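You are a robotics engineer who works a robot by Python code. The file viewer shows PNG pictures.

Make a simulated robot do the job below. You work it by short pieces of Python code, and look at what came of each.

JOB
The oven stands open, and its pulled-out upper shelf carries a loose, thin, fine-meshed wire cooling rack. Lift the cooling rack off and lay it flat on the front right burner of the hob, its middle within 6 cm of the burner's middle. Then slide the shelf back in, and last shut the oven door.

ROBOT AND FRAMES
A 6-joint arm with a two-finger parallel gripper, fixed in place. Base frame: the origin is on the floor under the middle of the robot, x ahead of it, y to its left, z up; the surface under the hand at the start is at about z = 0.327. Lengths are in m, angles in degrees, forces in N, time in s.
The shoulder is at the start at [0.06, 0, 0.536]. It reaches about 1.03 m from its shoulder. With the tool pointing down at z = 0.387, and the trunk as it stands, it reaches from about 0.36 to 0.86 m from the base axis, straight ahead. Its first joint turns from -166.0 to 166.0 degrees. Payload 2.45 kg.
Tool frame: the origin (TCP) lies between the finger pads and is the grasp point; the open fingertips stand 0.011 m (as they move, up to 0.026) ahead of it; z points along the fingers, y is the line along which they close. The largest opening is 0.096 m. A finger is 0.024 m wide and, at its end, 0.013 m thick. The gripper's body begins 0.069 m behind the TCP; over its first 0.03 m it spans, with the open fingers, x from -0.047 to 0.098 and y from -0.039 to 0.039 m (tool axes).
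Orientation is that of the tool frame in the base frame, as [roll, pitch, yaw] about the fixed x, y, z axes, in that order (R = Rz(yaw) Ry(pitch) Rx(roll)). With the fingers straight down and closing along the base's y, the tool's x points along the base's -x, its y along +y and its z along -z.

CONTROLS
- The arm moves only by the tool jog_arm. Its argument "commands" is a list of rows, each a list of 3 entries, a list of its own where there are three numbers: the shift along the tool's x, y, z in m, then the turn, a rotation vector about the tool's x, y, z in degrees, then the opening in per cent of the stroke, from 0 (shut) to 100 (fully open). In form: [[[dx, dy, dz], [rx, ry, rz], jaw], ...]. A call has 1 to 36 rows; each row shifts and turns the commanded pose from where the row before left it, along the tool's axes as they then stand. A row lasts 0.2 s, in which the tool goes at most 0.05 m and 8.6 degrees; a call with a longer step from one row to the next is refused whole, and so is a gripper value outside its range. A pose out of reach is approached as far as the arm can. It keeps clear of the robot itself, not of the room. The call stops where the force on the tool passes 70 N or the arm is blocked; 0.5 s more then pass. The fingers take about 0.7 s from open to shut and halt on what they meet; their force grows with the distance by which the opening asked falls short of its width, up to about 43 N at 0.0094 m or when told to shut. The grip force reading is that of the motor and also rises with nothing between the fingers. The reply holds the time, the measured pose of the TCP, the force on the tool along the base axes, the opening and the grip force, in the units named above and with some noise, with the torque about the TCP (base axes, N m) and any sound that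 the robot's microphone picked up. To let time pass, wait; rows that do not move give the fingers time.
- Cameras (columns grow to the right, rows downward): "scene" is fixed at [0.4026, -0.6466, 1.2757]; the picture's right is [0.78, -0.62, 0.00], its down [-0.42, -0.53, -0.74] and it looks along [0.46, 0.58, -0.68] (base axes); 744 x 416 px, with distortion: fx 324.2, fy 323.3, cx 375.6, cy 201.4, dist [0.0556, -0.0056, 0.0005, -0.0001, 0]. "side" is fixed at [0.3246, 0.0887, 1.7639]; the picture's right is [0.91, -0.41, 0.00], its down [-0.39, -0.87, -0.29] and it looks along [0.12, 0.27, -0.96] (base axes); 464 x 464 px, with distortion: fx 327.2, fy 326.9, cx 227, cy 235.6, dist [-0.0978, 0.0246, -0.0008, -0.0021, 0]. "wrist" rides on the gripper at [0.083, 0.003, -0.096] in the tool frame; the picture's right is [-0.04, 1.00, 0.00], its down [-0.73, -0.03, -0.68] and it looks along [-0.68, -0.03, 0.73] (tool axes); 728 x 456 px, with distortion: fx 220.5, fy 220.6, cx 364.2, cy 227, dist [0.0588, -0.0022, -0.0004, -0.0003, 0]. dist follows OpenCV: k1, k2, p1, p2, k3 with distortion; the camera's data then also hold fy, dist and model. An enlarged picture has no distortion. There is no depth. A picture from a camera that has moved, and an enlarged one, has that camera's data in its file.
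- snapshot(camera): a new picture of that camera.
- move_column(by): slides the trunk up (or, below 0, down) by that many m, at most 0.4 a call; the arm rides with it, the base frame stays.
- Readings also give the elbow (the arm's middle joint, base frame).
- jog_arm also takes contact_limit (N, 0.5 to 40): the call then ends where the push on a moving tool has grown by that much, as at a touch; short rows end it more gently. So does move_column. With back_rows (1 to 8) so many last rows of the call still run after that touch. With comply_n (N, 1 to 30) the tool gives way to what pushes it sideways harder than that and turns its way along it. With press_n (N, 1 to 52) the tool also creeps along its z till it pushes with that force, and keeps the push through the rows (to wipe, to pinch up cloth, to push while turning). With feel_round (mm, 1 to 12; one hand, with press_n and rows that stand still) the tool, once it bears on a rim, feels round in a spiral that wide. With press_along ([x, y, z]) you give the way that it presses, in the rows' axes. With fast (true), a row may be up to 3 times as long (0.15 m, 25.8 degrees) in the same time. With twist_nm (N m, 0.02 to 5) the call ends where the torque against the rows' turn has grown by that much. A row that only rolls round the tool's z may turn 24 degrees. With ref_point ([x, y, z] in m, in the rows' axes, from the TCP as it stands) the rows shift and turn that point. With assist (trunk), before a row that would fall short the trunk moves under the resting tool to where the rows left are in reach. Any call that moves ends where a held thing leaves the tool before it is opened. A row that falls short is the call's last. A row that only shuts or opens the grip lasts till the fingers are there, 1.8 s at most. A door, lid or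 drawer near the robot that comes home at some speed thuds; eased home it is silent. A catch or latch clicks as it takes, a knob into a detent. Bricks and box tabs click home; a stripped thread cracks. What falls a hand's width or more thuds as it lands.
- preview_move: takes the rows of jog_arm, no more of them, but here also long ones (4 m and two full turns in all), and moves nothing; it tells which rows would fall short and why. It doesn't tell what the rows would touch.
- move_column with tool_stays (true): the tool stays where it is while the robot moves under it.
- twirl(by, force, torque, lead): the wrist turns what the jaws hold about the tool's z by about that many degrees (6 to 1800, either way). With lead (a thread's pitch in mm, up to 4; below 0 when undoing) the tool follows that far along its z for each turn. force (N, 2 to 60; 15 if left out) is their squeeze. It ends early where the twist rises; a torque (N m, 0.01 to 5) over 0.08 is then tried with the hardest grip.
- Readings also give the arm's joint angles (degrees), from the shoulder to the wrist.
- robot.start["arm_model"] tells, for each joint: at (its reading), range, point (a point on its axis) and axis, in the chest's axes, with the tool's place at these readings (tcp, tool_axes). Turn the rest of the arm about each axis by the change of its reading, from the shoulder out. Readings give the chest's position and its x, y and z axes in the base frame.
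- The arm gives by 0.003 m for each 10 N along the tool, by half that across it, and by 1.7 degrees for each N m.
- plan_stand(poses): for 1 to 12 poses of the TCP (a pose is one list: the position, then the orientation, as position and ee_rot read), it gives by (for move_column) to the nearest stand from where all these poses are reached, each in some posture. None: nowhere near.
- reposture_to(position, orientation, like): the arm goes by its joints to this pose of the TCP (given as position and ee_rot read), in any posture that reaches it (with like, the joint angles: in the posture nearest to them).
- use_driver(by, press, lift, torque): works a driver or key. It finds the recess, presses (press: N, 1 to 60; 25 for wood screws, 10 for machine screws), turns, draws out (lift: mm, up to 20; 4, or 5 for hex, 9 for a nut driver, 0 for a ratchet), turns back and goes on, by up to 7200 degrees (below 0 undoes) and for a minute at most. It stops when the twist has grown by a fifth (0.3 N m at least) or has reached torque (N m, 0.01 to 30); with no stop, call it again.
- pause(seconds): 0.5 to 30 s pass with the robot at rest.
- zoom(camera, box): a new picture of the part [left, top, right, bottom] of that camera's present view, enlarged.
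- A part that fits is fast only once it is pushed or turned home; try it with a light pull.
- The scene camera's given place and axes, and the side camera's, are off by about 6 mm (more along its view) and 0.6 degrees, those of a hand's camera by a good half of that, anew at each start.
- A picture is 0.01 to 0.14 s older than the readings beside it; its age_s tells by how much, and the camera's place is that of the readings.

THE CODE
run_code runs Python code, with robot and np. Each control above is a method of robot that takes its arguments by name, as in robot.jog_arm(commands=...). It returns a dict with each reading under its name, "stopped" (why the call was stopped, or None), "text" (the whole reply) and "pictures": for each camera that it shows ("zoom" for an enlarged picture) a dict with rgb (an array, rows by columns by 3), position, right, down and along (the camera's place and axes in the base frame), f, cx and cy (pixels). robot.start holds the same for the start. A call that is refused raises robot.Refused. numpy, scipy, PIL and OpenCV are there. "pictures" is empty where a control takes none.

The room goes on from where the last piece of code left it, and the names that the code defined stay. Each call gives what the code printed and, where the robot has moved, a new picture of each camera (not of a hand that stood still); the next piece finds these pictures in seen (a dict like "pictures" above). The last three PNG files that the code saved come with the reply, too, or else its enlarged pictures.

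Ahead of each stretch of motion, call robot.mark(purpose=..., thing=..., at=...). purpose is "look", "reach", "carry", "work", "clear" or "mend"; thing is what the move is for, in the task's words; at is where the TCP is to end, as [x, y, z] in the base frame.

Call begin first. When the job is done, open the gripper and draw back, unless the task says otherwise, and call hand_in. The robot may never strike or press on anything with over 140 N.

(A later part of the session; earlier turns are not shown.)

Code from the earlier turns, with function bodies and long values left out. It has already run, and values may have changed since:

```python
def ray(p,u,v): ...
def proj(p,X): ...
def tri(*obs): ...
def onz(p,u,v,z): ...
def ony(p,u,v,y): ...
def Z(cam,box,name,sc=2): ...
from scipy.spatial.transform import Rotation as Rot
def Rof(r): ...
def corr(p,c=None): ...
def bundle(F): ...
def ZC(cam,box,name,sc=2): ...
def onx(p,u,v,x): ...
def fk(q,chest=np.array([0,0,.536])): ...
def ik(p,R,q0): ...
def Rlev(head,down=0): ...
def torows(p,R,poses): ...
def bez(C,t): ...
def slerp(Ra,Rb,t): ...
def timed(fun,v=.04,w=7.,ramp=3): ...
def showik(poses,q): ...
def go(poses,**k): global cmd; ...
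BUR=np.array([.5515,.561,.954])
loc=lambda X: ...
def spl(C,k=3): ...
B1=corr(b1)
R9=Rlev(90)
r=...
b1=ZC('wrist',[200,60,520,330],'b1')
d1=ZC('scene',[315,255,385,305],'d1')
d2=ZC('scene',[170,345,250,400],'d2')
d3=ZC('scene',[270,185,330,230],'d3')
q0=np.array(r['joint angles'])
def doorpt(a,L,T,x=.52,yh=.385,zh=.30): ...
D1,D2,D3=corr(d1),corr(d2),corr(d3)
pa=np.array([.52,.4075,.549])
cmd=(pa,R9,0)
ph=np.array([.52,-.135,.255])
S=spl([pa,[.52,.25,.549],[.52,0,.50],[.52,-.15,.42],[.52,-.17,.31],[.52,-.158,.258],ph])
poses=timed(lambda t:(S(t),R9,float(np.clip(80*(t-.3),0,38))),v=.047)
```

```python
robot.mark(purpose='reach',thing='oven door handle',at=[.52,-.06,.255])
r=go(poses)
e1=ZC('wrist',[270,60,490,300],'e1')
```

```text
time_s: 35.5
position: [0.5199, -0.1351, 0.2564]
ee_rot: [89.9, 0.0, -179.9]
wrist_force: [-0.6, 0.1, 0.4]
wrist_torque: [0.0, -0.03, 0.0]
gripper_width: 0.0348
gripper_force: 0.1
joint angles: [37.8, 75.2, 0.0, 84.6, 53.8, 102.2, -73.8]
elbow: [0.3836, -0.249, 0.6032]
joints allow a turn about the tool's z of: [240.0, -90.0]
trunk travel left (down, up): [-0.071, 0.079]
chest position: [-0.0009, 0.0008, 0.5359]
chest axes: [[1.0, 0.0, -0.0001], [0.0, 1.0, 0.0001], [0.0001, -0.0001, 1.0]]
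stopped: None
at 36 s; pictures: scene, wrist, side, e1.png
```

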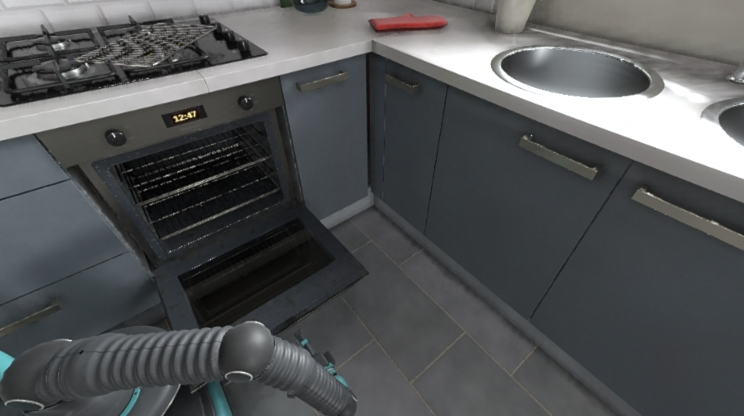

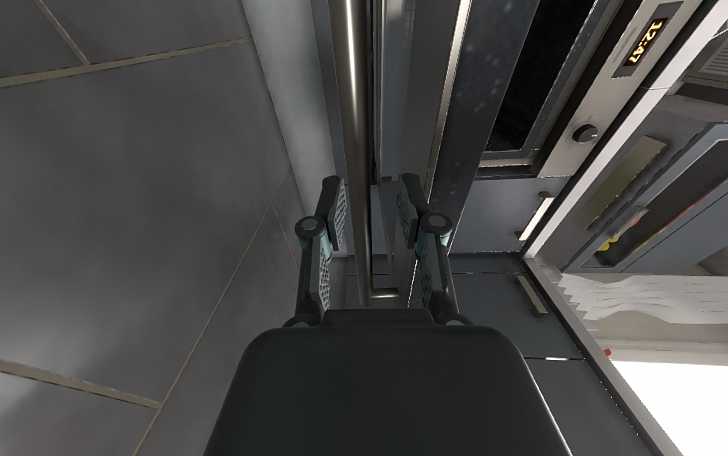

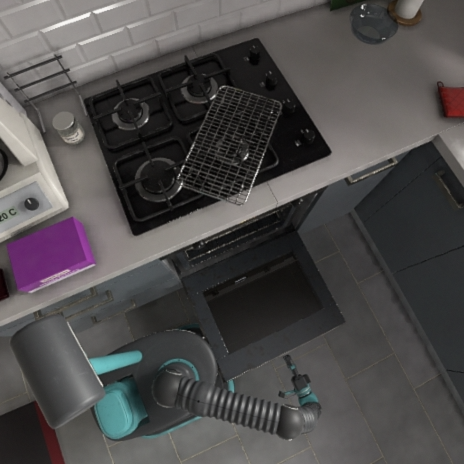

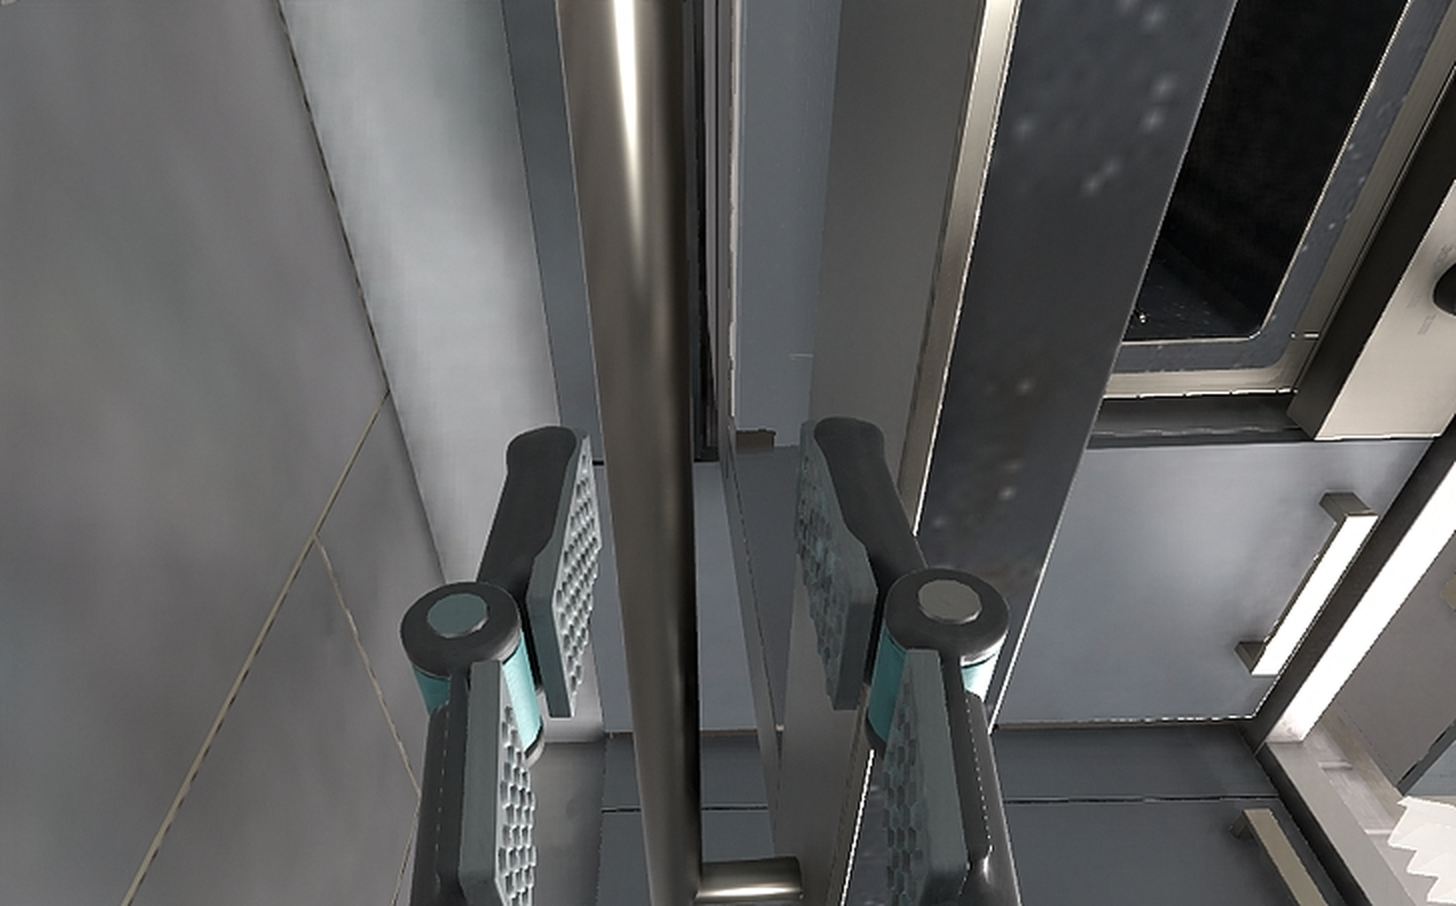

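```python
E1=corr(e1)
def line2(p,u,v):
    o,d=ray(p,u,v);d=d[1:]/np.linalg.norm(d[1:]);nrm=np.array([-d[1],d[0]]);return nrm,nrm@o[1:]
for lo,hi in [((558,5),(683,5)),((600,450),(693,450)),((644,850),(701,850))]:
    a=line2(E1,*lo);b=line2(E1,*hi);c=line2(D1,700,585);c2=line2(D2,1200,262)
    print('bar',np.linalg.lstsq(np.array([[*a[0],-1],[*b[0],1],[*c[0],-1],[*c2[0],-1]]),[a[1],b[1],c[1],c2[1]],rcond=None)[0].round(4))
def isect(a,b): return np.linalg.solve([a[0],b[0]],[a[1],b[1]]).round(4)
print('panel outer edge',isect(line2(E1,980,5),line2(D1,1073,320)),isect(line2(E1,902,470),line2(D2,488,714)))
print('inner edge',isect(line2(E1,1234,5),line2(D1,998,218)),isect(line2(E1,1035,600),line2(D2,470,552)))
print('post base',ony(E1,801,880,-.055),'hinge-end of outer face',ony(E1,719,459,.37),onx(E1,719,459,.815))
print('panel LR',ony(E1,1314,439,.376), onx(E1,1314,439,.815))
print('pad mid',onx(E1,590,432,.508),onx(E1,802,426,.508),E1['position'])
e2=ZC('wrist',[350,150,410,200],'e2')
```

```text
bar [-0.0513  0.2472  0.0109]
bar [-0.0502  0.2464  0.0115]
bar [-0.0505  0.2461  0.0111]
panel outer edge [-0.0892  0.299 ] [-0.0892  0.2991]
inner edge [-0.0816  0.3383] [-0.0824  0.3379]
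post base [ 0.7429 -0.055   0.2966] hinge-end of outer face [0.813  0.37   0.2821] [0.815  0.3732 0.2822]
panel LR [0.8176 0.376  0.7654] [0.815  0.3719 0.7619]
pad mid [ 0.508  -0.1088  0.2404] [ 0.508  -0.1093  0.2755] [ 0.4354086  -0.23476733  0.2565669 ]
at 36 s; pictures: e2.png
```

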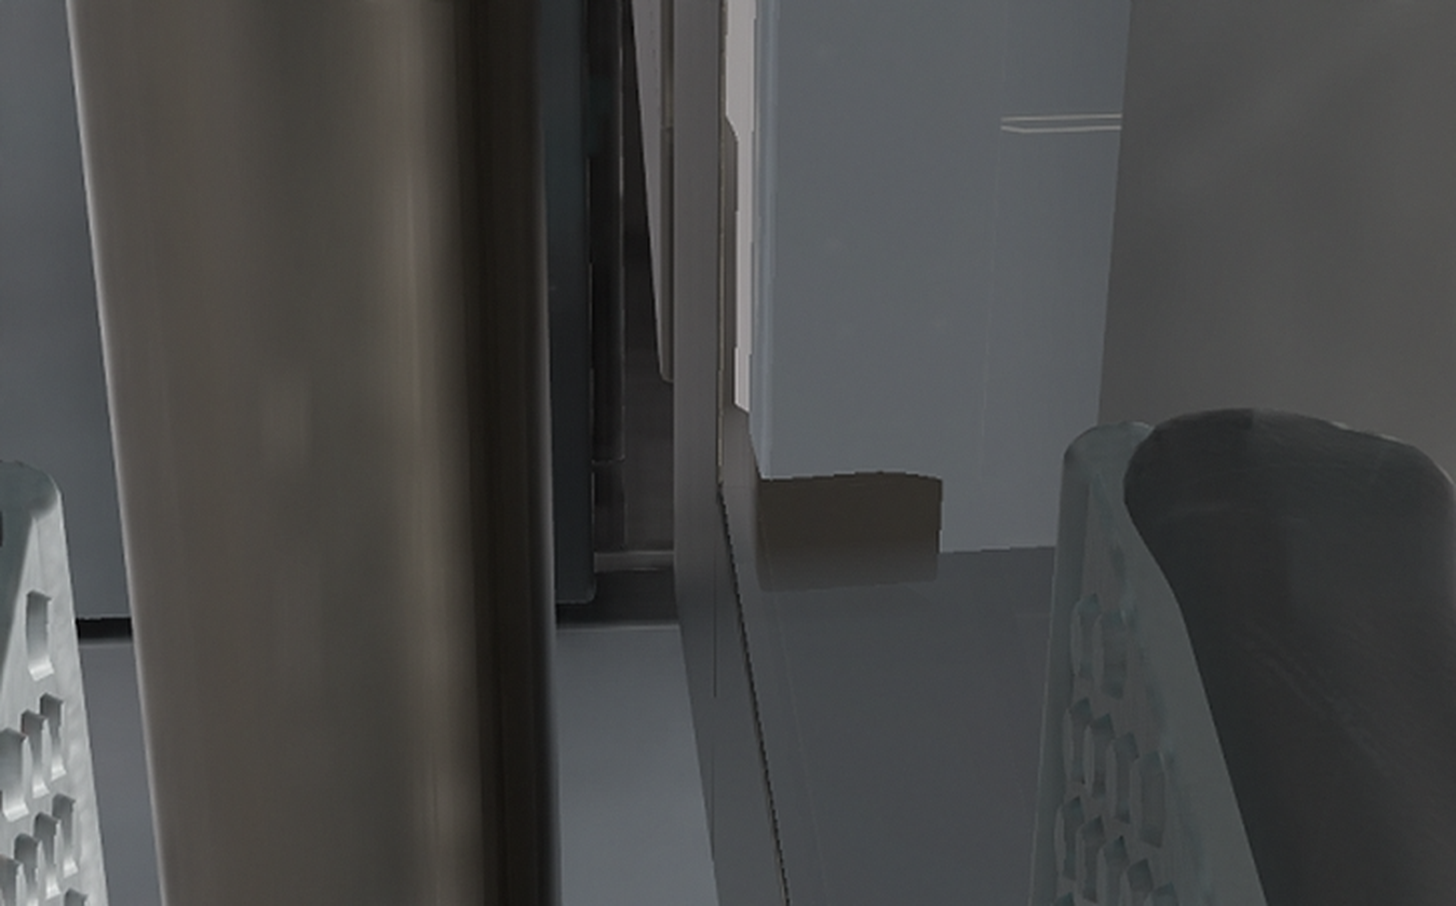

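```python
pa=cmd[0].copy();pk=np.array([.52,-.055,.2445])
poses=timed(lambda t:(bez([pa,pa+[0,.02,-.011],pk-[0,.04,0],pk],t),R9,38),v=.02,ramp=2)
r=go(poses+[(pk,R9,18),(pk,R9,18)])
e1=ZC('wrist',[270,100,490,300],'e1')
```

```text
time_s: 38.2
position: [0.5205, -0.0548, 0.2447]
ee_rot: [89.9, -0.1, -179.9]
wrist_force: [-0.4, 0.3, 2.1]
mean force: [-0.54, 0.05, 0.7]
wrist_torque: [0.0, 0.0, -0.05]
gripper_width: 0.0205
gripper_force: 15.8
joint angles: [31.0, 74.2, 0.0, 92.7, 59.6, 96.7, -78.7]
elbow: [0.4126, -0.2115, 0.6102]
joints allow a turn about the tool's z of: [250.0, -90.0]
trunk travel left (down, up): [-0.071, 0.079]
chest position: [-0.0009, 0.0009, 0.5359]
chest axes: [[1.0, 0.0, -0.0001], [0.0, 1.0, 0.0001], [0.0001, -0.0001, 1.0]]
stopped: None
at 38 s; pictures: scene, wrist, side, e1.png
```

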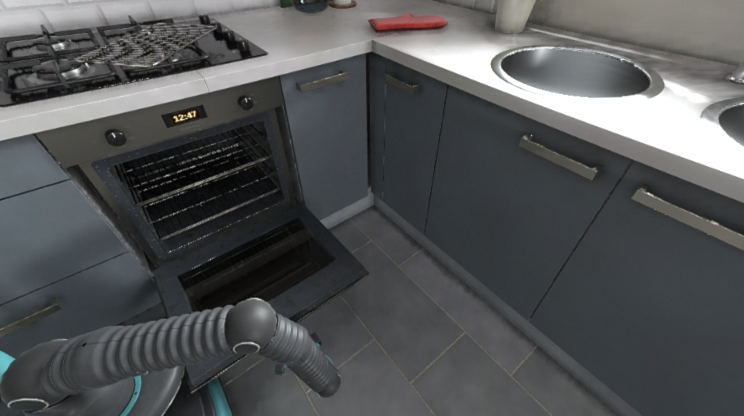

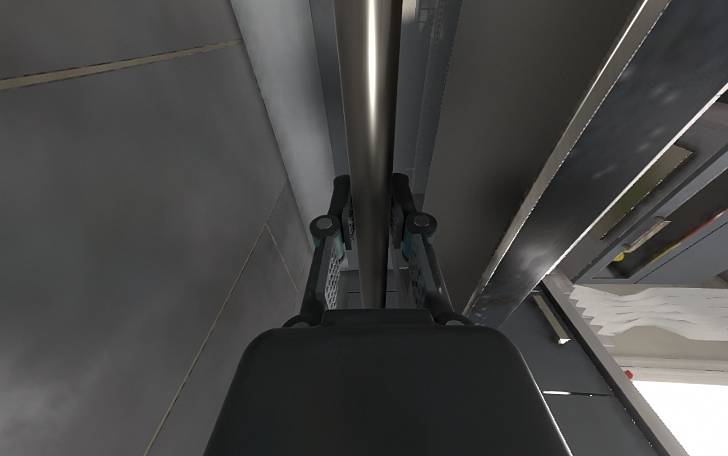

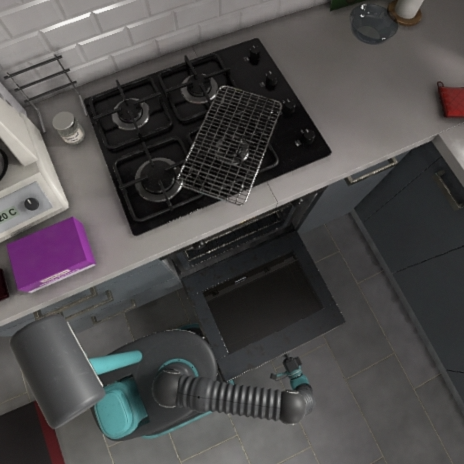

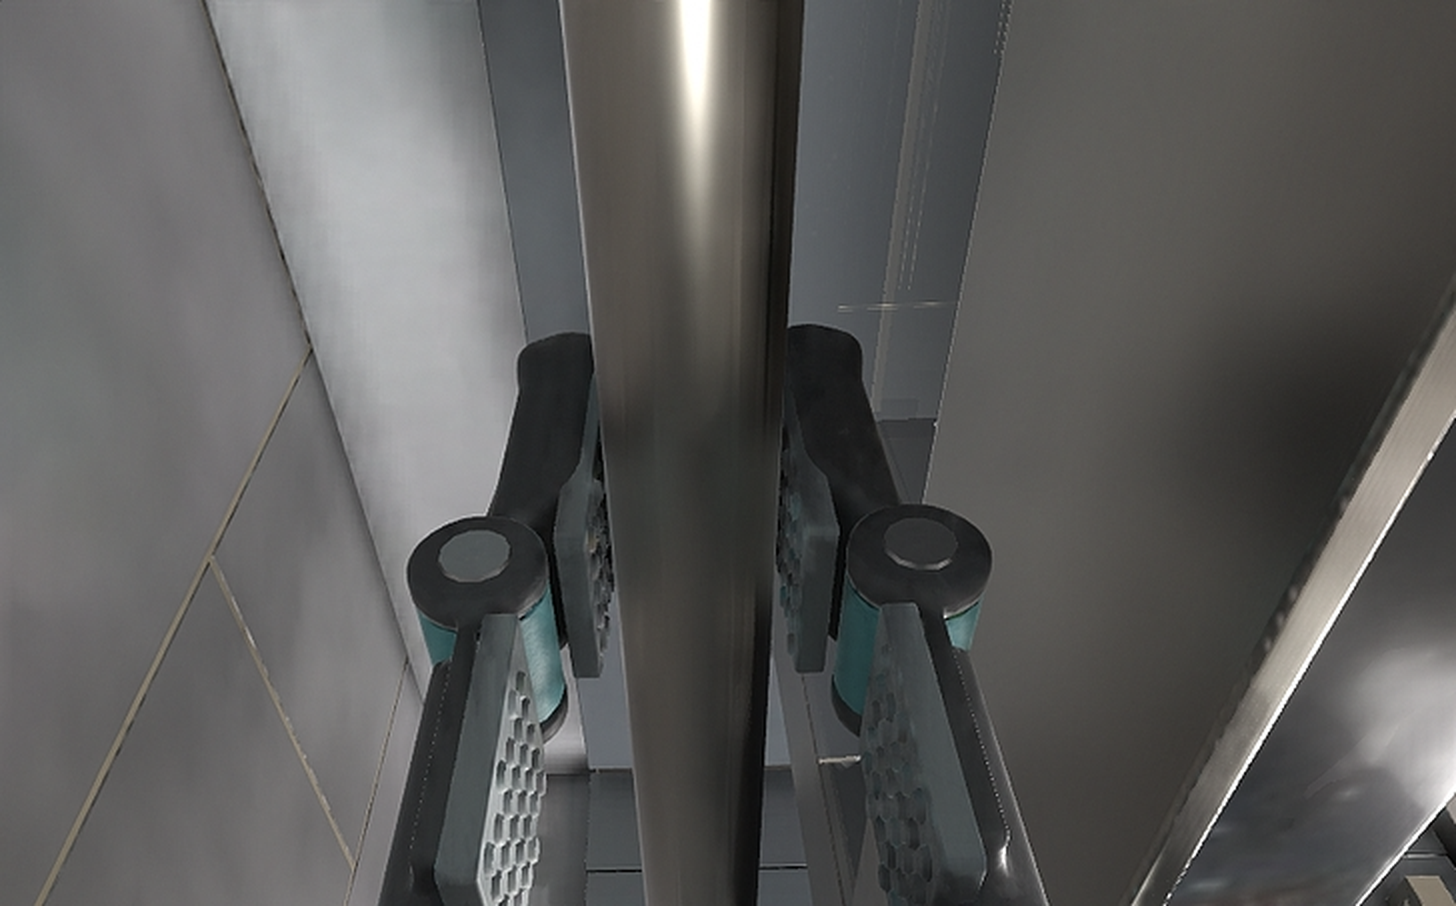

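```python
HG=np.array([.52,.382,.286]);bar0=np.array([.52,-.0505,.2445])
def drot(a): return Rot.from_rotvec([-np.radians(a),0,0]).as_matrix()
def dpose(a):
    R=Rlev(90,45*a/88);return (HG+drot(a)@(bar0-HG)-.0045*R[:,2],R,18)
def segd(X,a,b):
    t=np.clip((X-a)@(b-a)/((b-a)@(b-a)),0,1);return np.linalg.norm(X-a-t*(b-a))
q=np.array(r['joint angles']);dm=[]
for a in range(0,89,8):
    p,R,_=dpose(a);q,c=ik(p,R,q);pts=fk(q)[2]
    E=[HG+drot(a)@(np.array([x,-.089,z])-HG) for x in np.linspace(.222,.6,12) for z in(.25,.30,.337)]
    d_=(min(segd(e,pts[1],pts[3]) for e in E),min(segd(e,pts[3],pts[5]) for e in E));dm.append(min(d_))
    print(a,p.round(3),q.round(0),np.round(d_,3))
poses=timed(lambda t:dpose(82*t),v=.025,ramp=4);print(len(poses))
pv=robot.preview_move(commands=torows(cmd[0],cmd[1],poses))['text'];print(pv)
if 'every row is in reach' in pv and min(dm)>.085:
    robot.mark(purpose='work',thing='oven door',at=dpose(88)[0].tolist())
    r=go(poses)
    e1=ZC('wrist',[230,60,560,330],'e1')
```

```text
0 [ 0.52  -0.055  0.244] [ 31.  74.   0.  93.  60.  97. -79.] [0.229 0.169]
8 [ 0.52  -0.057  0.305] [ 31.  64.  -0.  99.  59.  94. -76.] [0.188 0.18 ]
16 [ 0.52  -0.05   0.366] [ 30.  55.   0. 105.  59.  92. -73.] [0.149 0.187]
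24 [ 0.52  -0.034  0.425] [ 29.  45.  -0. 109.  59.  91. -68.] [0.12  0.188]
32 [ 0.52  -0.011  0.481] [ 26.  36.   0. 113.  60.  89. -62.] [0.111 0.19 ]
40 [0.52  0.02  0.534] [ 22.  27.   0. 114.  60.  87. -55.] [0.121 0.192]
48 [0.52  0.058 0.582] [ 17.  20.  -0. 114.  61.  84. -47.] [0.13  0.194]
56 [0.52  0.102 0.624] [ 11.  14.   0. 113.  61.  81. -38.] [0.151 0.196]
64 [0.52  0.151 0.659] [  4.  10.   0. 111.  59.  77. -28.] [0.187 0.198]
72 [0.52  0.205 0.687] [ -3.   8.  -0. 107.  57.  73. -18.] [0.23 0.2 ]
80 [0.52  0.263 0.708] [-12.   8.   0. 102.  53.  69.  -8.] [0.277 0.202]
88 [0.52  0.322 0.72 ] [-20.   9.   0.  96.  47.  65.   3.] [0.323 0.204]
29
every row is in reach
time_s: 44.4
position: [0.5204, 0.2783, 0.7151]
ee_rot: [132.0, 0.0, 179.9]
wrist_force: [6.2, 2.6, -5.1]
wrist_torque: [-0.11, -0.13, 0.04]
gripper_width: 0.021
gripper_force: 14.2
joint angles: [-13.8, 7.6, 0.0, 100.1, 51.0, 68.0, -4.5]
elbow: [0.1485, 0.0248, 0.9436]
joints allow a turn about the tool's z of: [170.0, -160.0]
trunk travel left (down, up): [-0.071, 0.079]
chest position: [-0.0006, 0.0011, 0.5359]
chest axes: [[1.0, 0.0004, -0.0005], [-0.0004, 1.0, -0.0004], [0.0005, 0.0004, 1.0]]
stopped: None
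at 44 s; pictures: scene, wrist, side, e1.png
```

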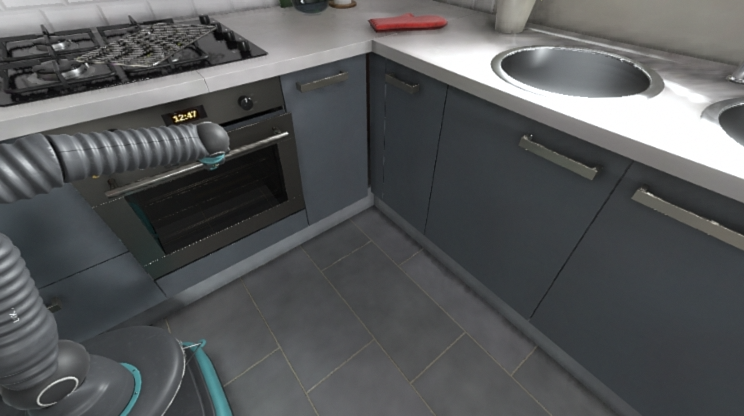

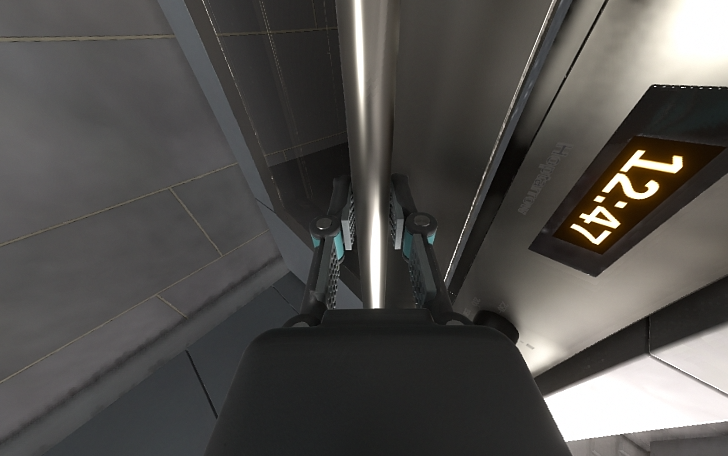

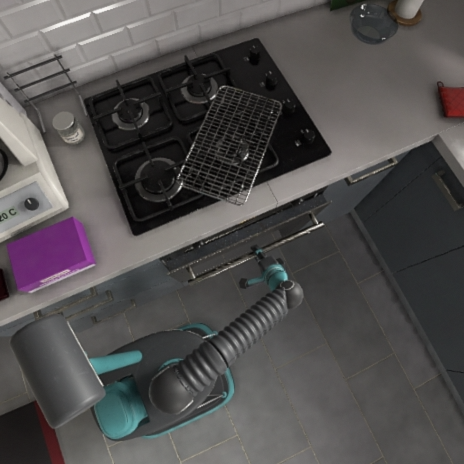

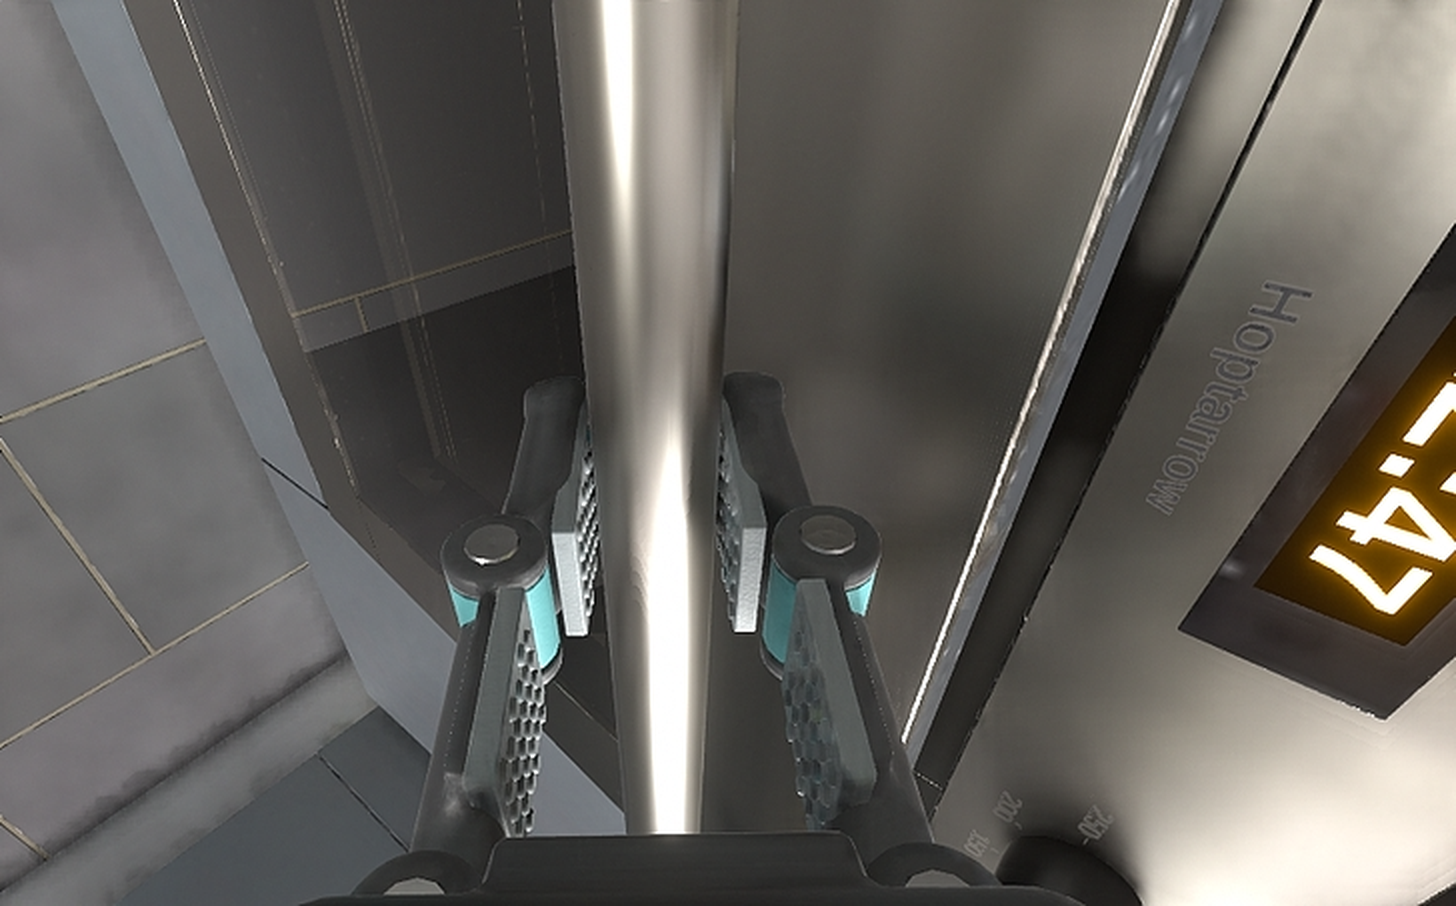

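```python
r=go([dpose(a) for a in [82.6,83.2,83.8,84.4,85,85.6,86.1,86.5,86.9,87.3,87.7,88.1,88.5,88.9,89.3,89.7]],contact_limit=12)
e1=ZC('wrist',[230,60,560,330],'e1')
e3=ZC('scene',[210,70,330,170],'e3')
e4=ZC('side',[260,160,350,250],'e4')
```

```text
time_s: 47.7
position: [0.5197, 0.3207, 0.7253]
ee_rot: [135.4, 0.0, 179.9]
wrist_force: [6.0, -1.4, -9.8]
wrist_torque: [-0.08, -0.15, -0.04]
gripper_width: 0.021
gripper_force: 14.6
joint angles: [-19.6, 9.2, 0.0, 95.5, 46.5, 65.9, 3.4]
elbow: [0.1571, 0.0364, 0.9374]
joints allow a turn about the tool's z of: [170.0, -170.0]
trunk travel left (down, up): [-0.07, 0.08]
chest position: [-0.0005, 0.0011, 0.5359]
chest axes: [[1.0, 0.0004, -0.0007], [-0.0004, 1.0, -0.0004], [0.0007, 0.0004, 1.0]]
heard: click
stopped in row 14: the force on the tool changed by as much as was asked; the commanded pose now lies on the row's line, as far along as the tool got
stopped: stopped in row 14: the force on the tool changed by as much as was asked; the commanded pose now lies on the row's line, as far along as the tool got
at 48 s; pictures: scene, wrist, side, e1.png, e3.png, e4.png
```

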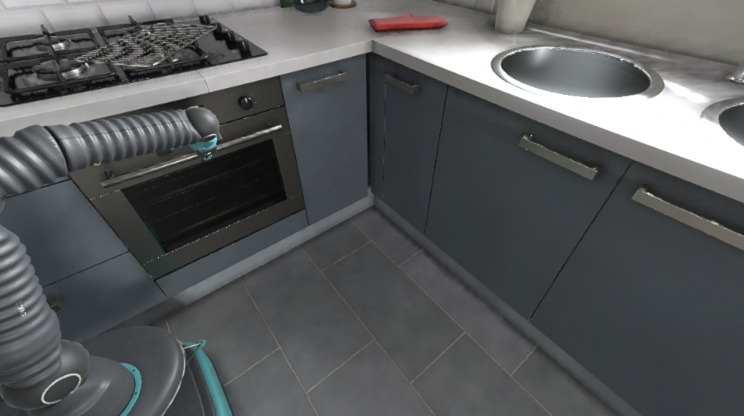

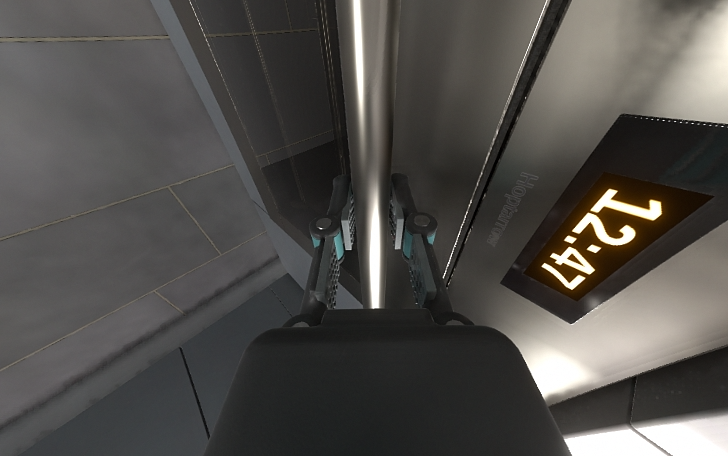

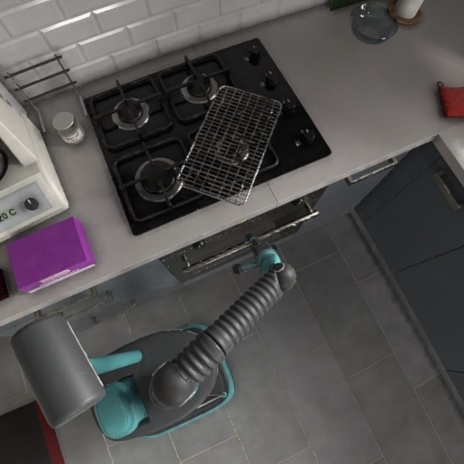

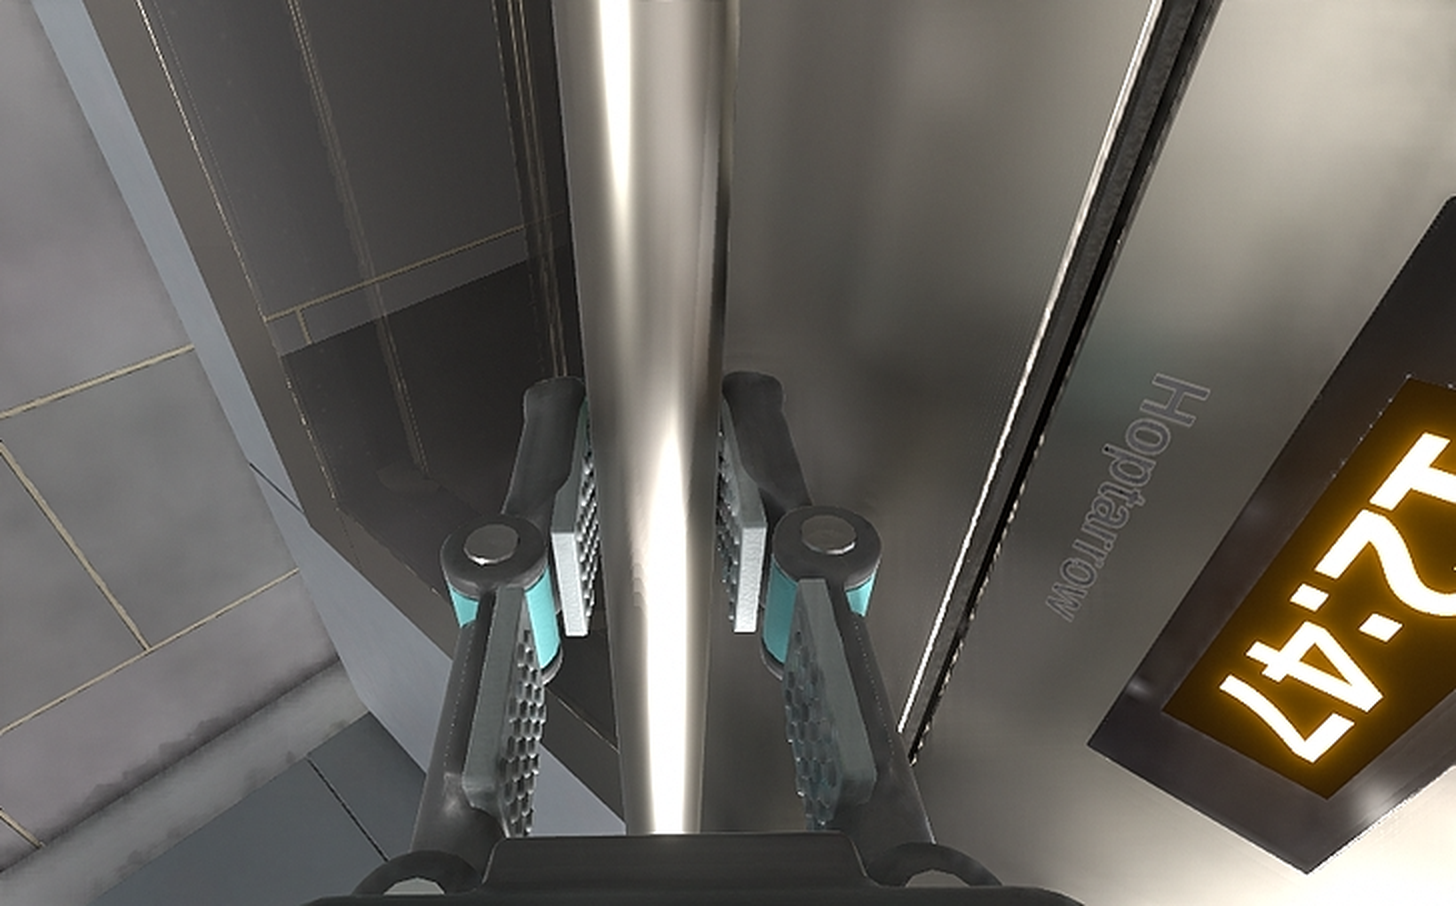

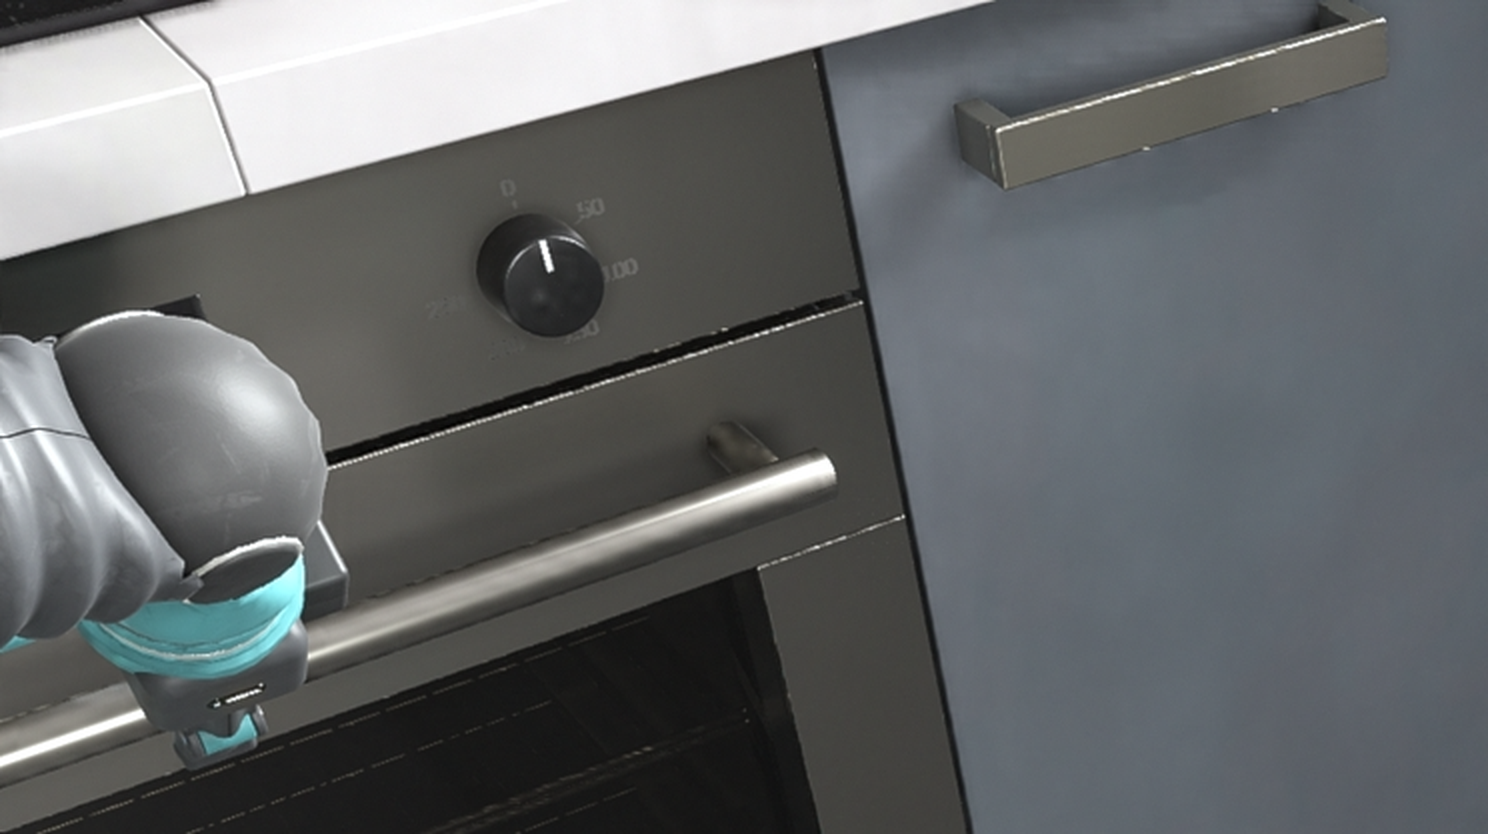

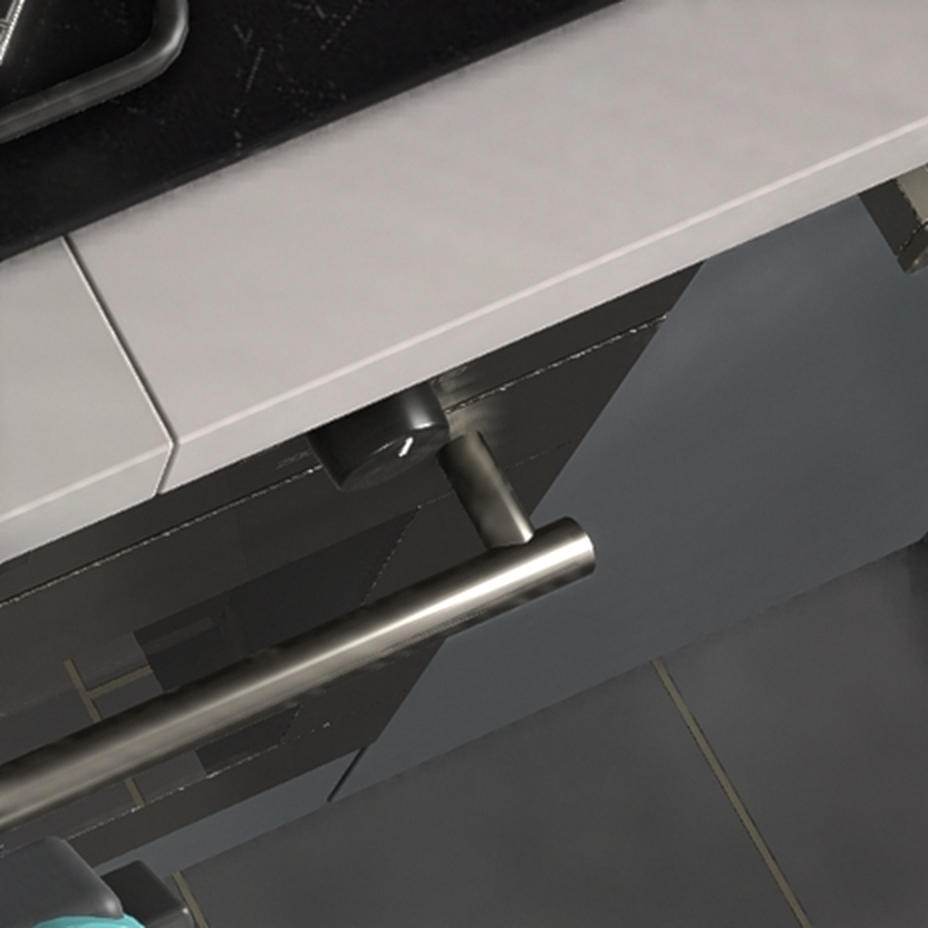

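```python
pa,Ra=cmd[0].copy(),cmd[1].copy();pb=pa-.17*Ra[:,2]
robot.mark(purpose='clear',thing='oven door handle',at=pb.tolist())
r=go([(pa,Ra,37)]+timed(lambda t:(pa+(pb-pa)*t,Ra,float(np.clip(37+(t-.3)*110,37,100))),v=.035,ramp=2))
c1=ZC('side',[150,60,320,230],'c1')
c2=ZC('scene',[60,0,280,120],'c2')
e3=ZC('scene',[30,70,330,290],'e3')
```

```text
time_s: 50.9
position: [0.52, 0.2007, 0.8423]
ee_rot: [135.3, 0.0, -180.0]
wrist_force: [0.3, -0.2, 0.6]
wrist_torque: [0.02, 0.0, 0.01]
gripper_width: 0.0961
gripper_force: 0.0
joint angles: [-5.5, 5.4, 0.0, 82.6, 44.5, 87.5, 5.4]
elbow: [0.1366, 0.0076, 0.9472]
joints allow a turn about the tool's z of: [160.0, -170.0]
trunk travel left (down, up): [-0.071, 0.079]
chest position: [-0.0009, 0.001, 0.5359]
chest axes: [[1.0, 0.0, 0.0], [0.0, 1.0, -0.0001], [0.0, 0.0001, 1.0]]
stopped: None
at 51 s; pictures: scene, wrist, side, c1.png, c2.png, e3.png
```

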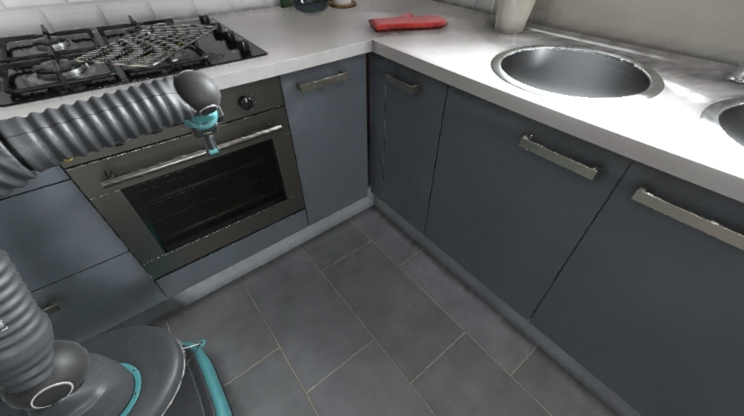

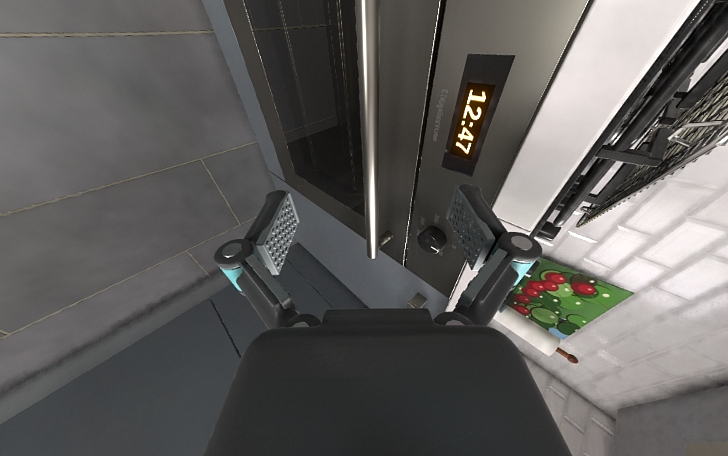

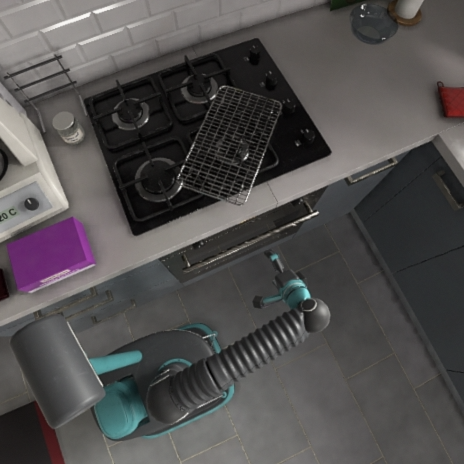

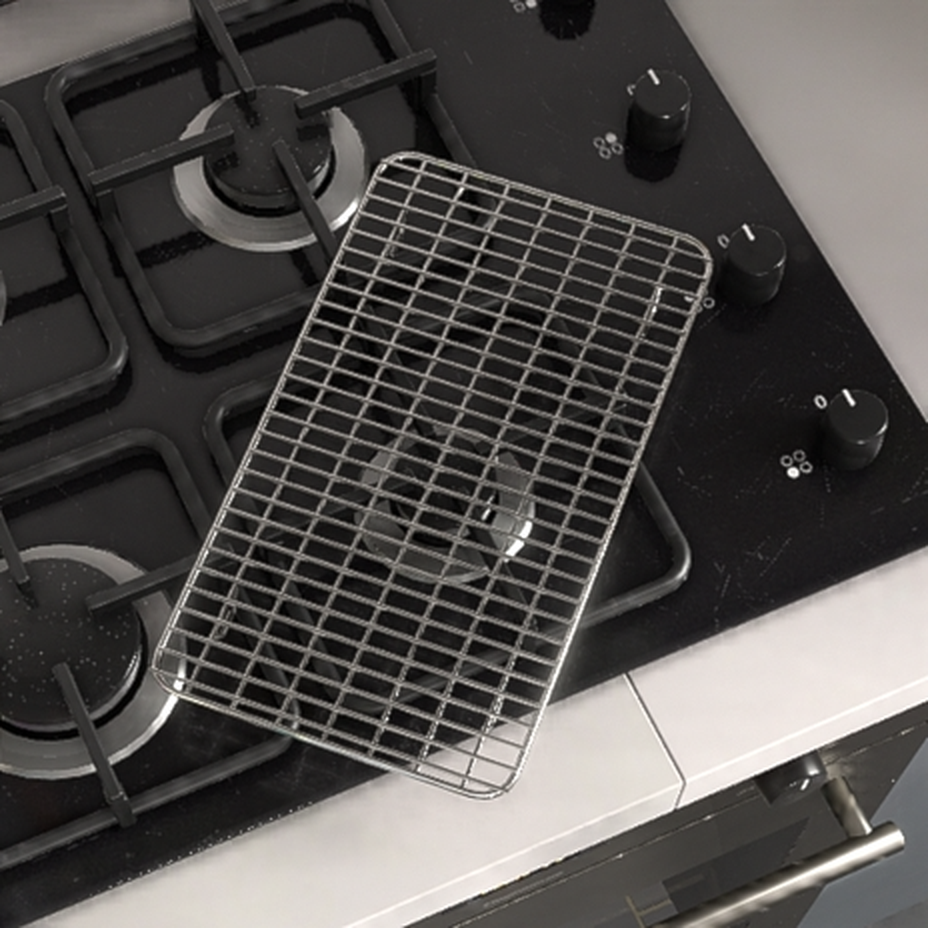

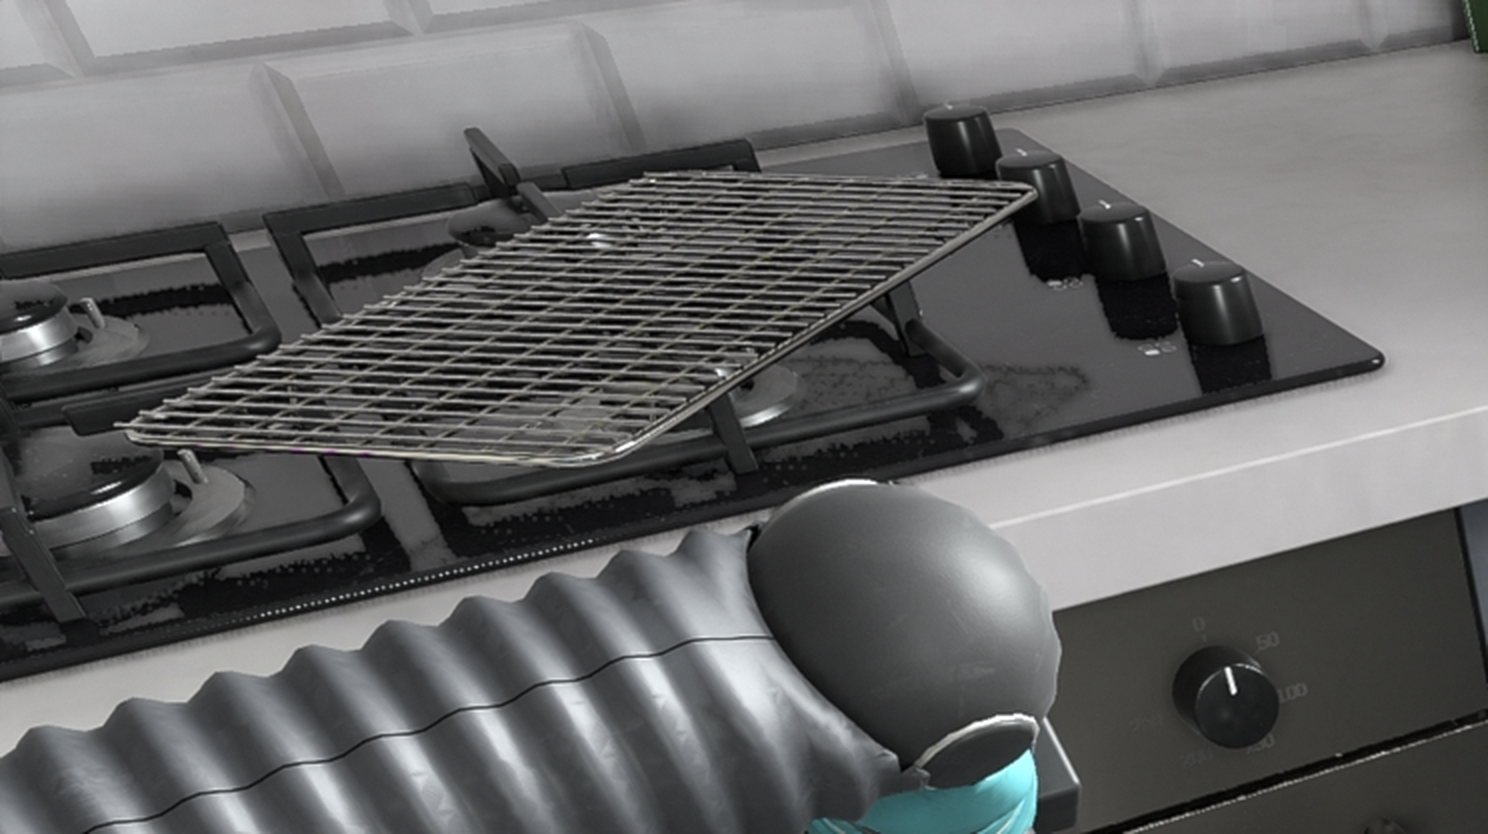

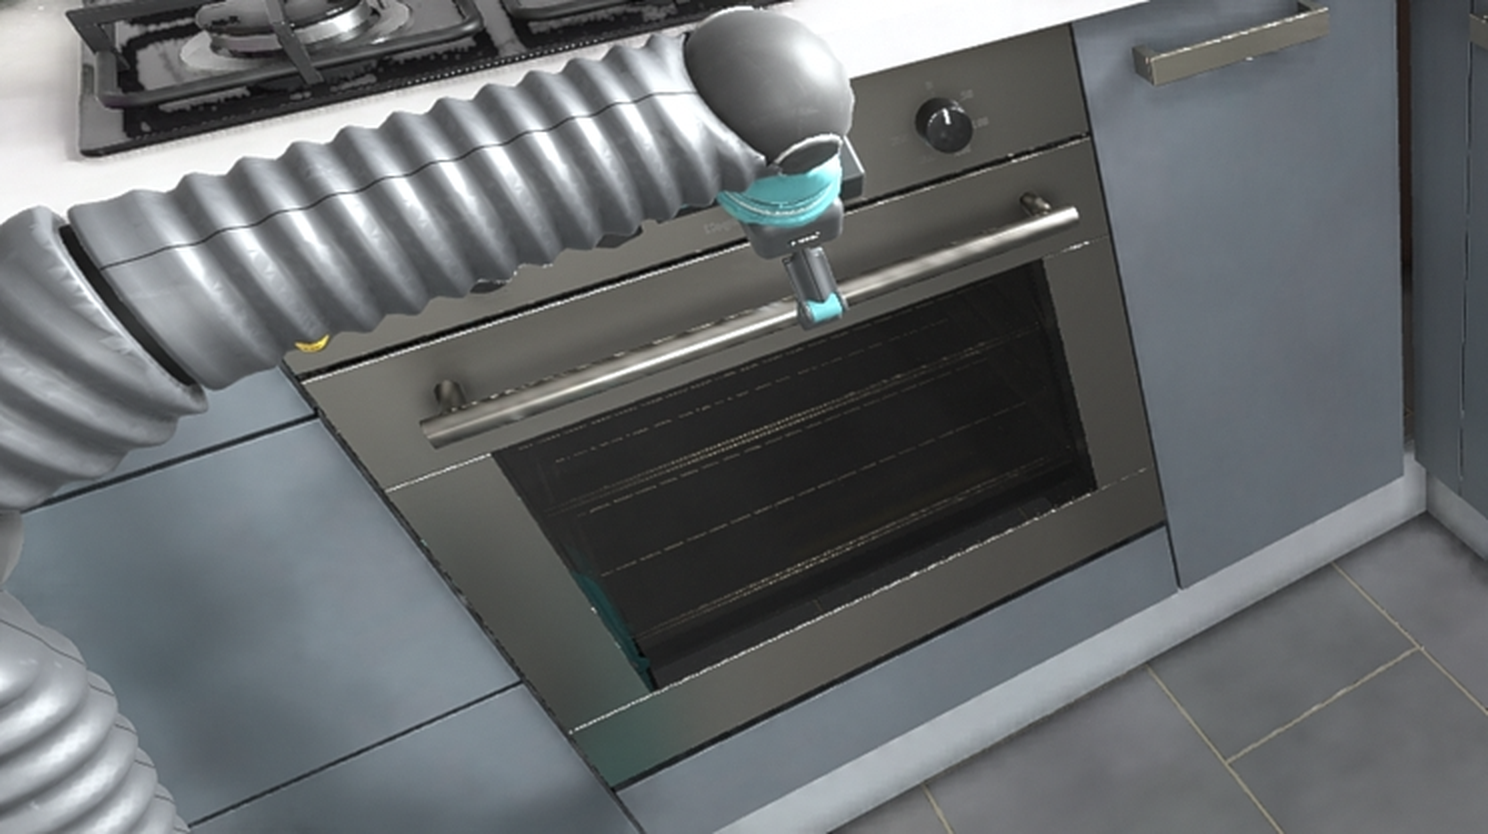

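```python
C1,C2=corr(c1),corr(c2)
K=[tri((C1,151,667),(C2,115,425))[0],tri((C1,712,259),(C2,1034,188))[0],tri((C1,383,159),(C2,646,175))[0],tri((C1,509,792),(C2,612,450))[0]]
print(K,np.mean(K,0)-BUR)
```

```text
[array([0.3617, 0.5109, 0.9604]), array([0.7381, 0.6145, 0.9585]), array([0.599 , 0.7521, 0.9586]), array([0.5006, 0.3728, 0.9591])] [-0.00165   0.001575  0.00515 ]
at 51 s; pictures: none, as the robot has not moved
```

Request:
hand_in()

```text
Handed in.
```

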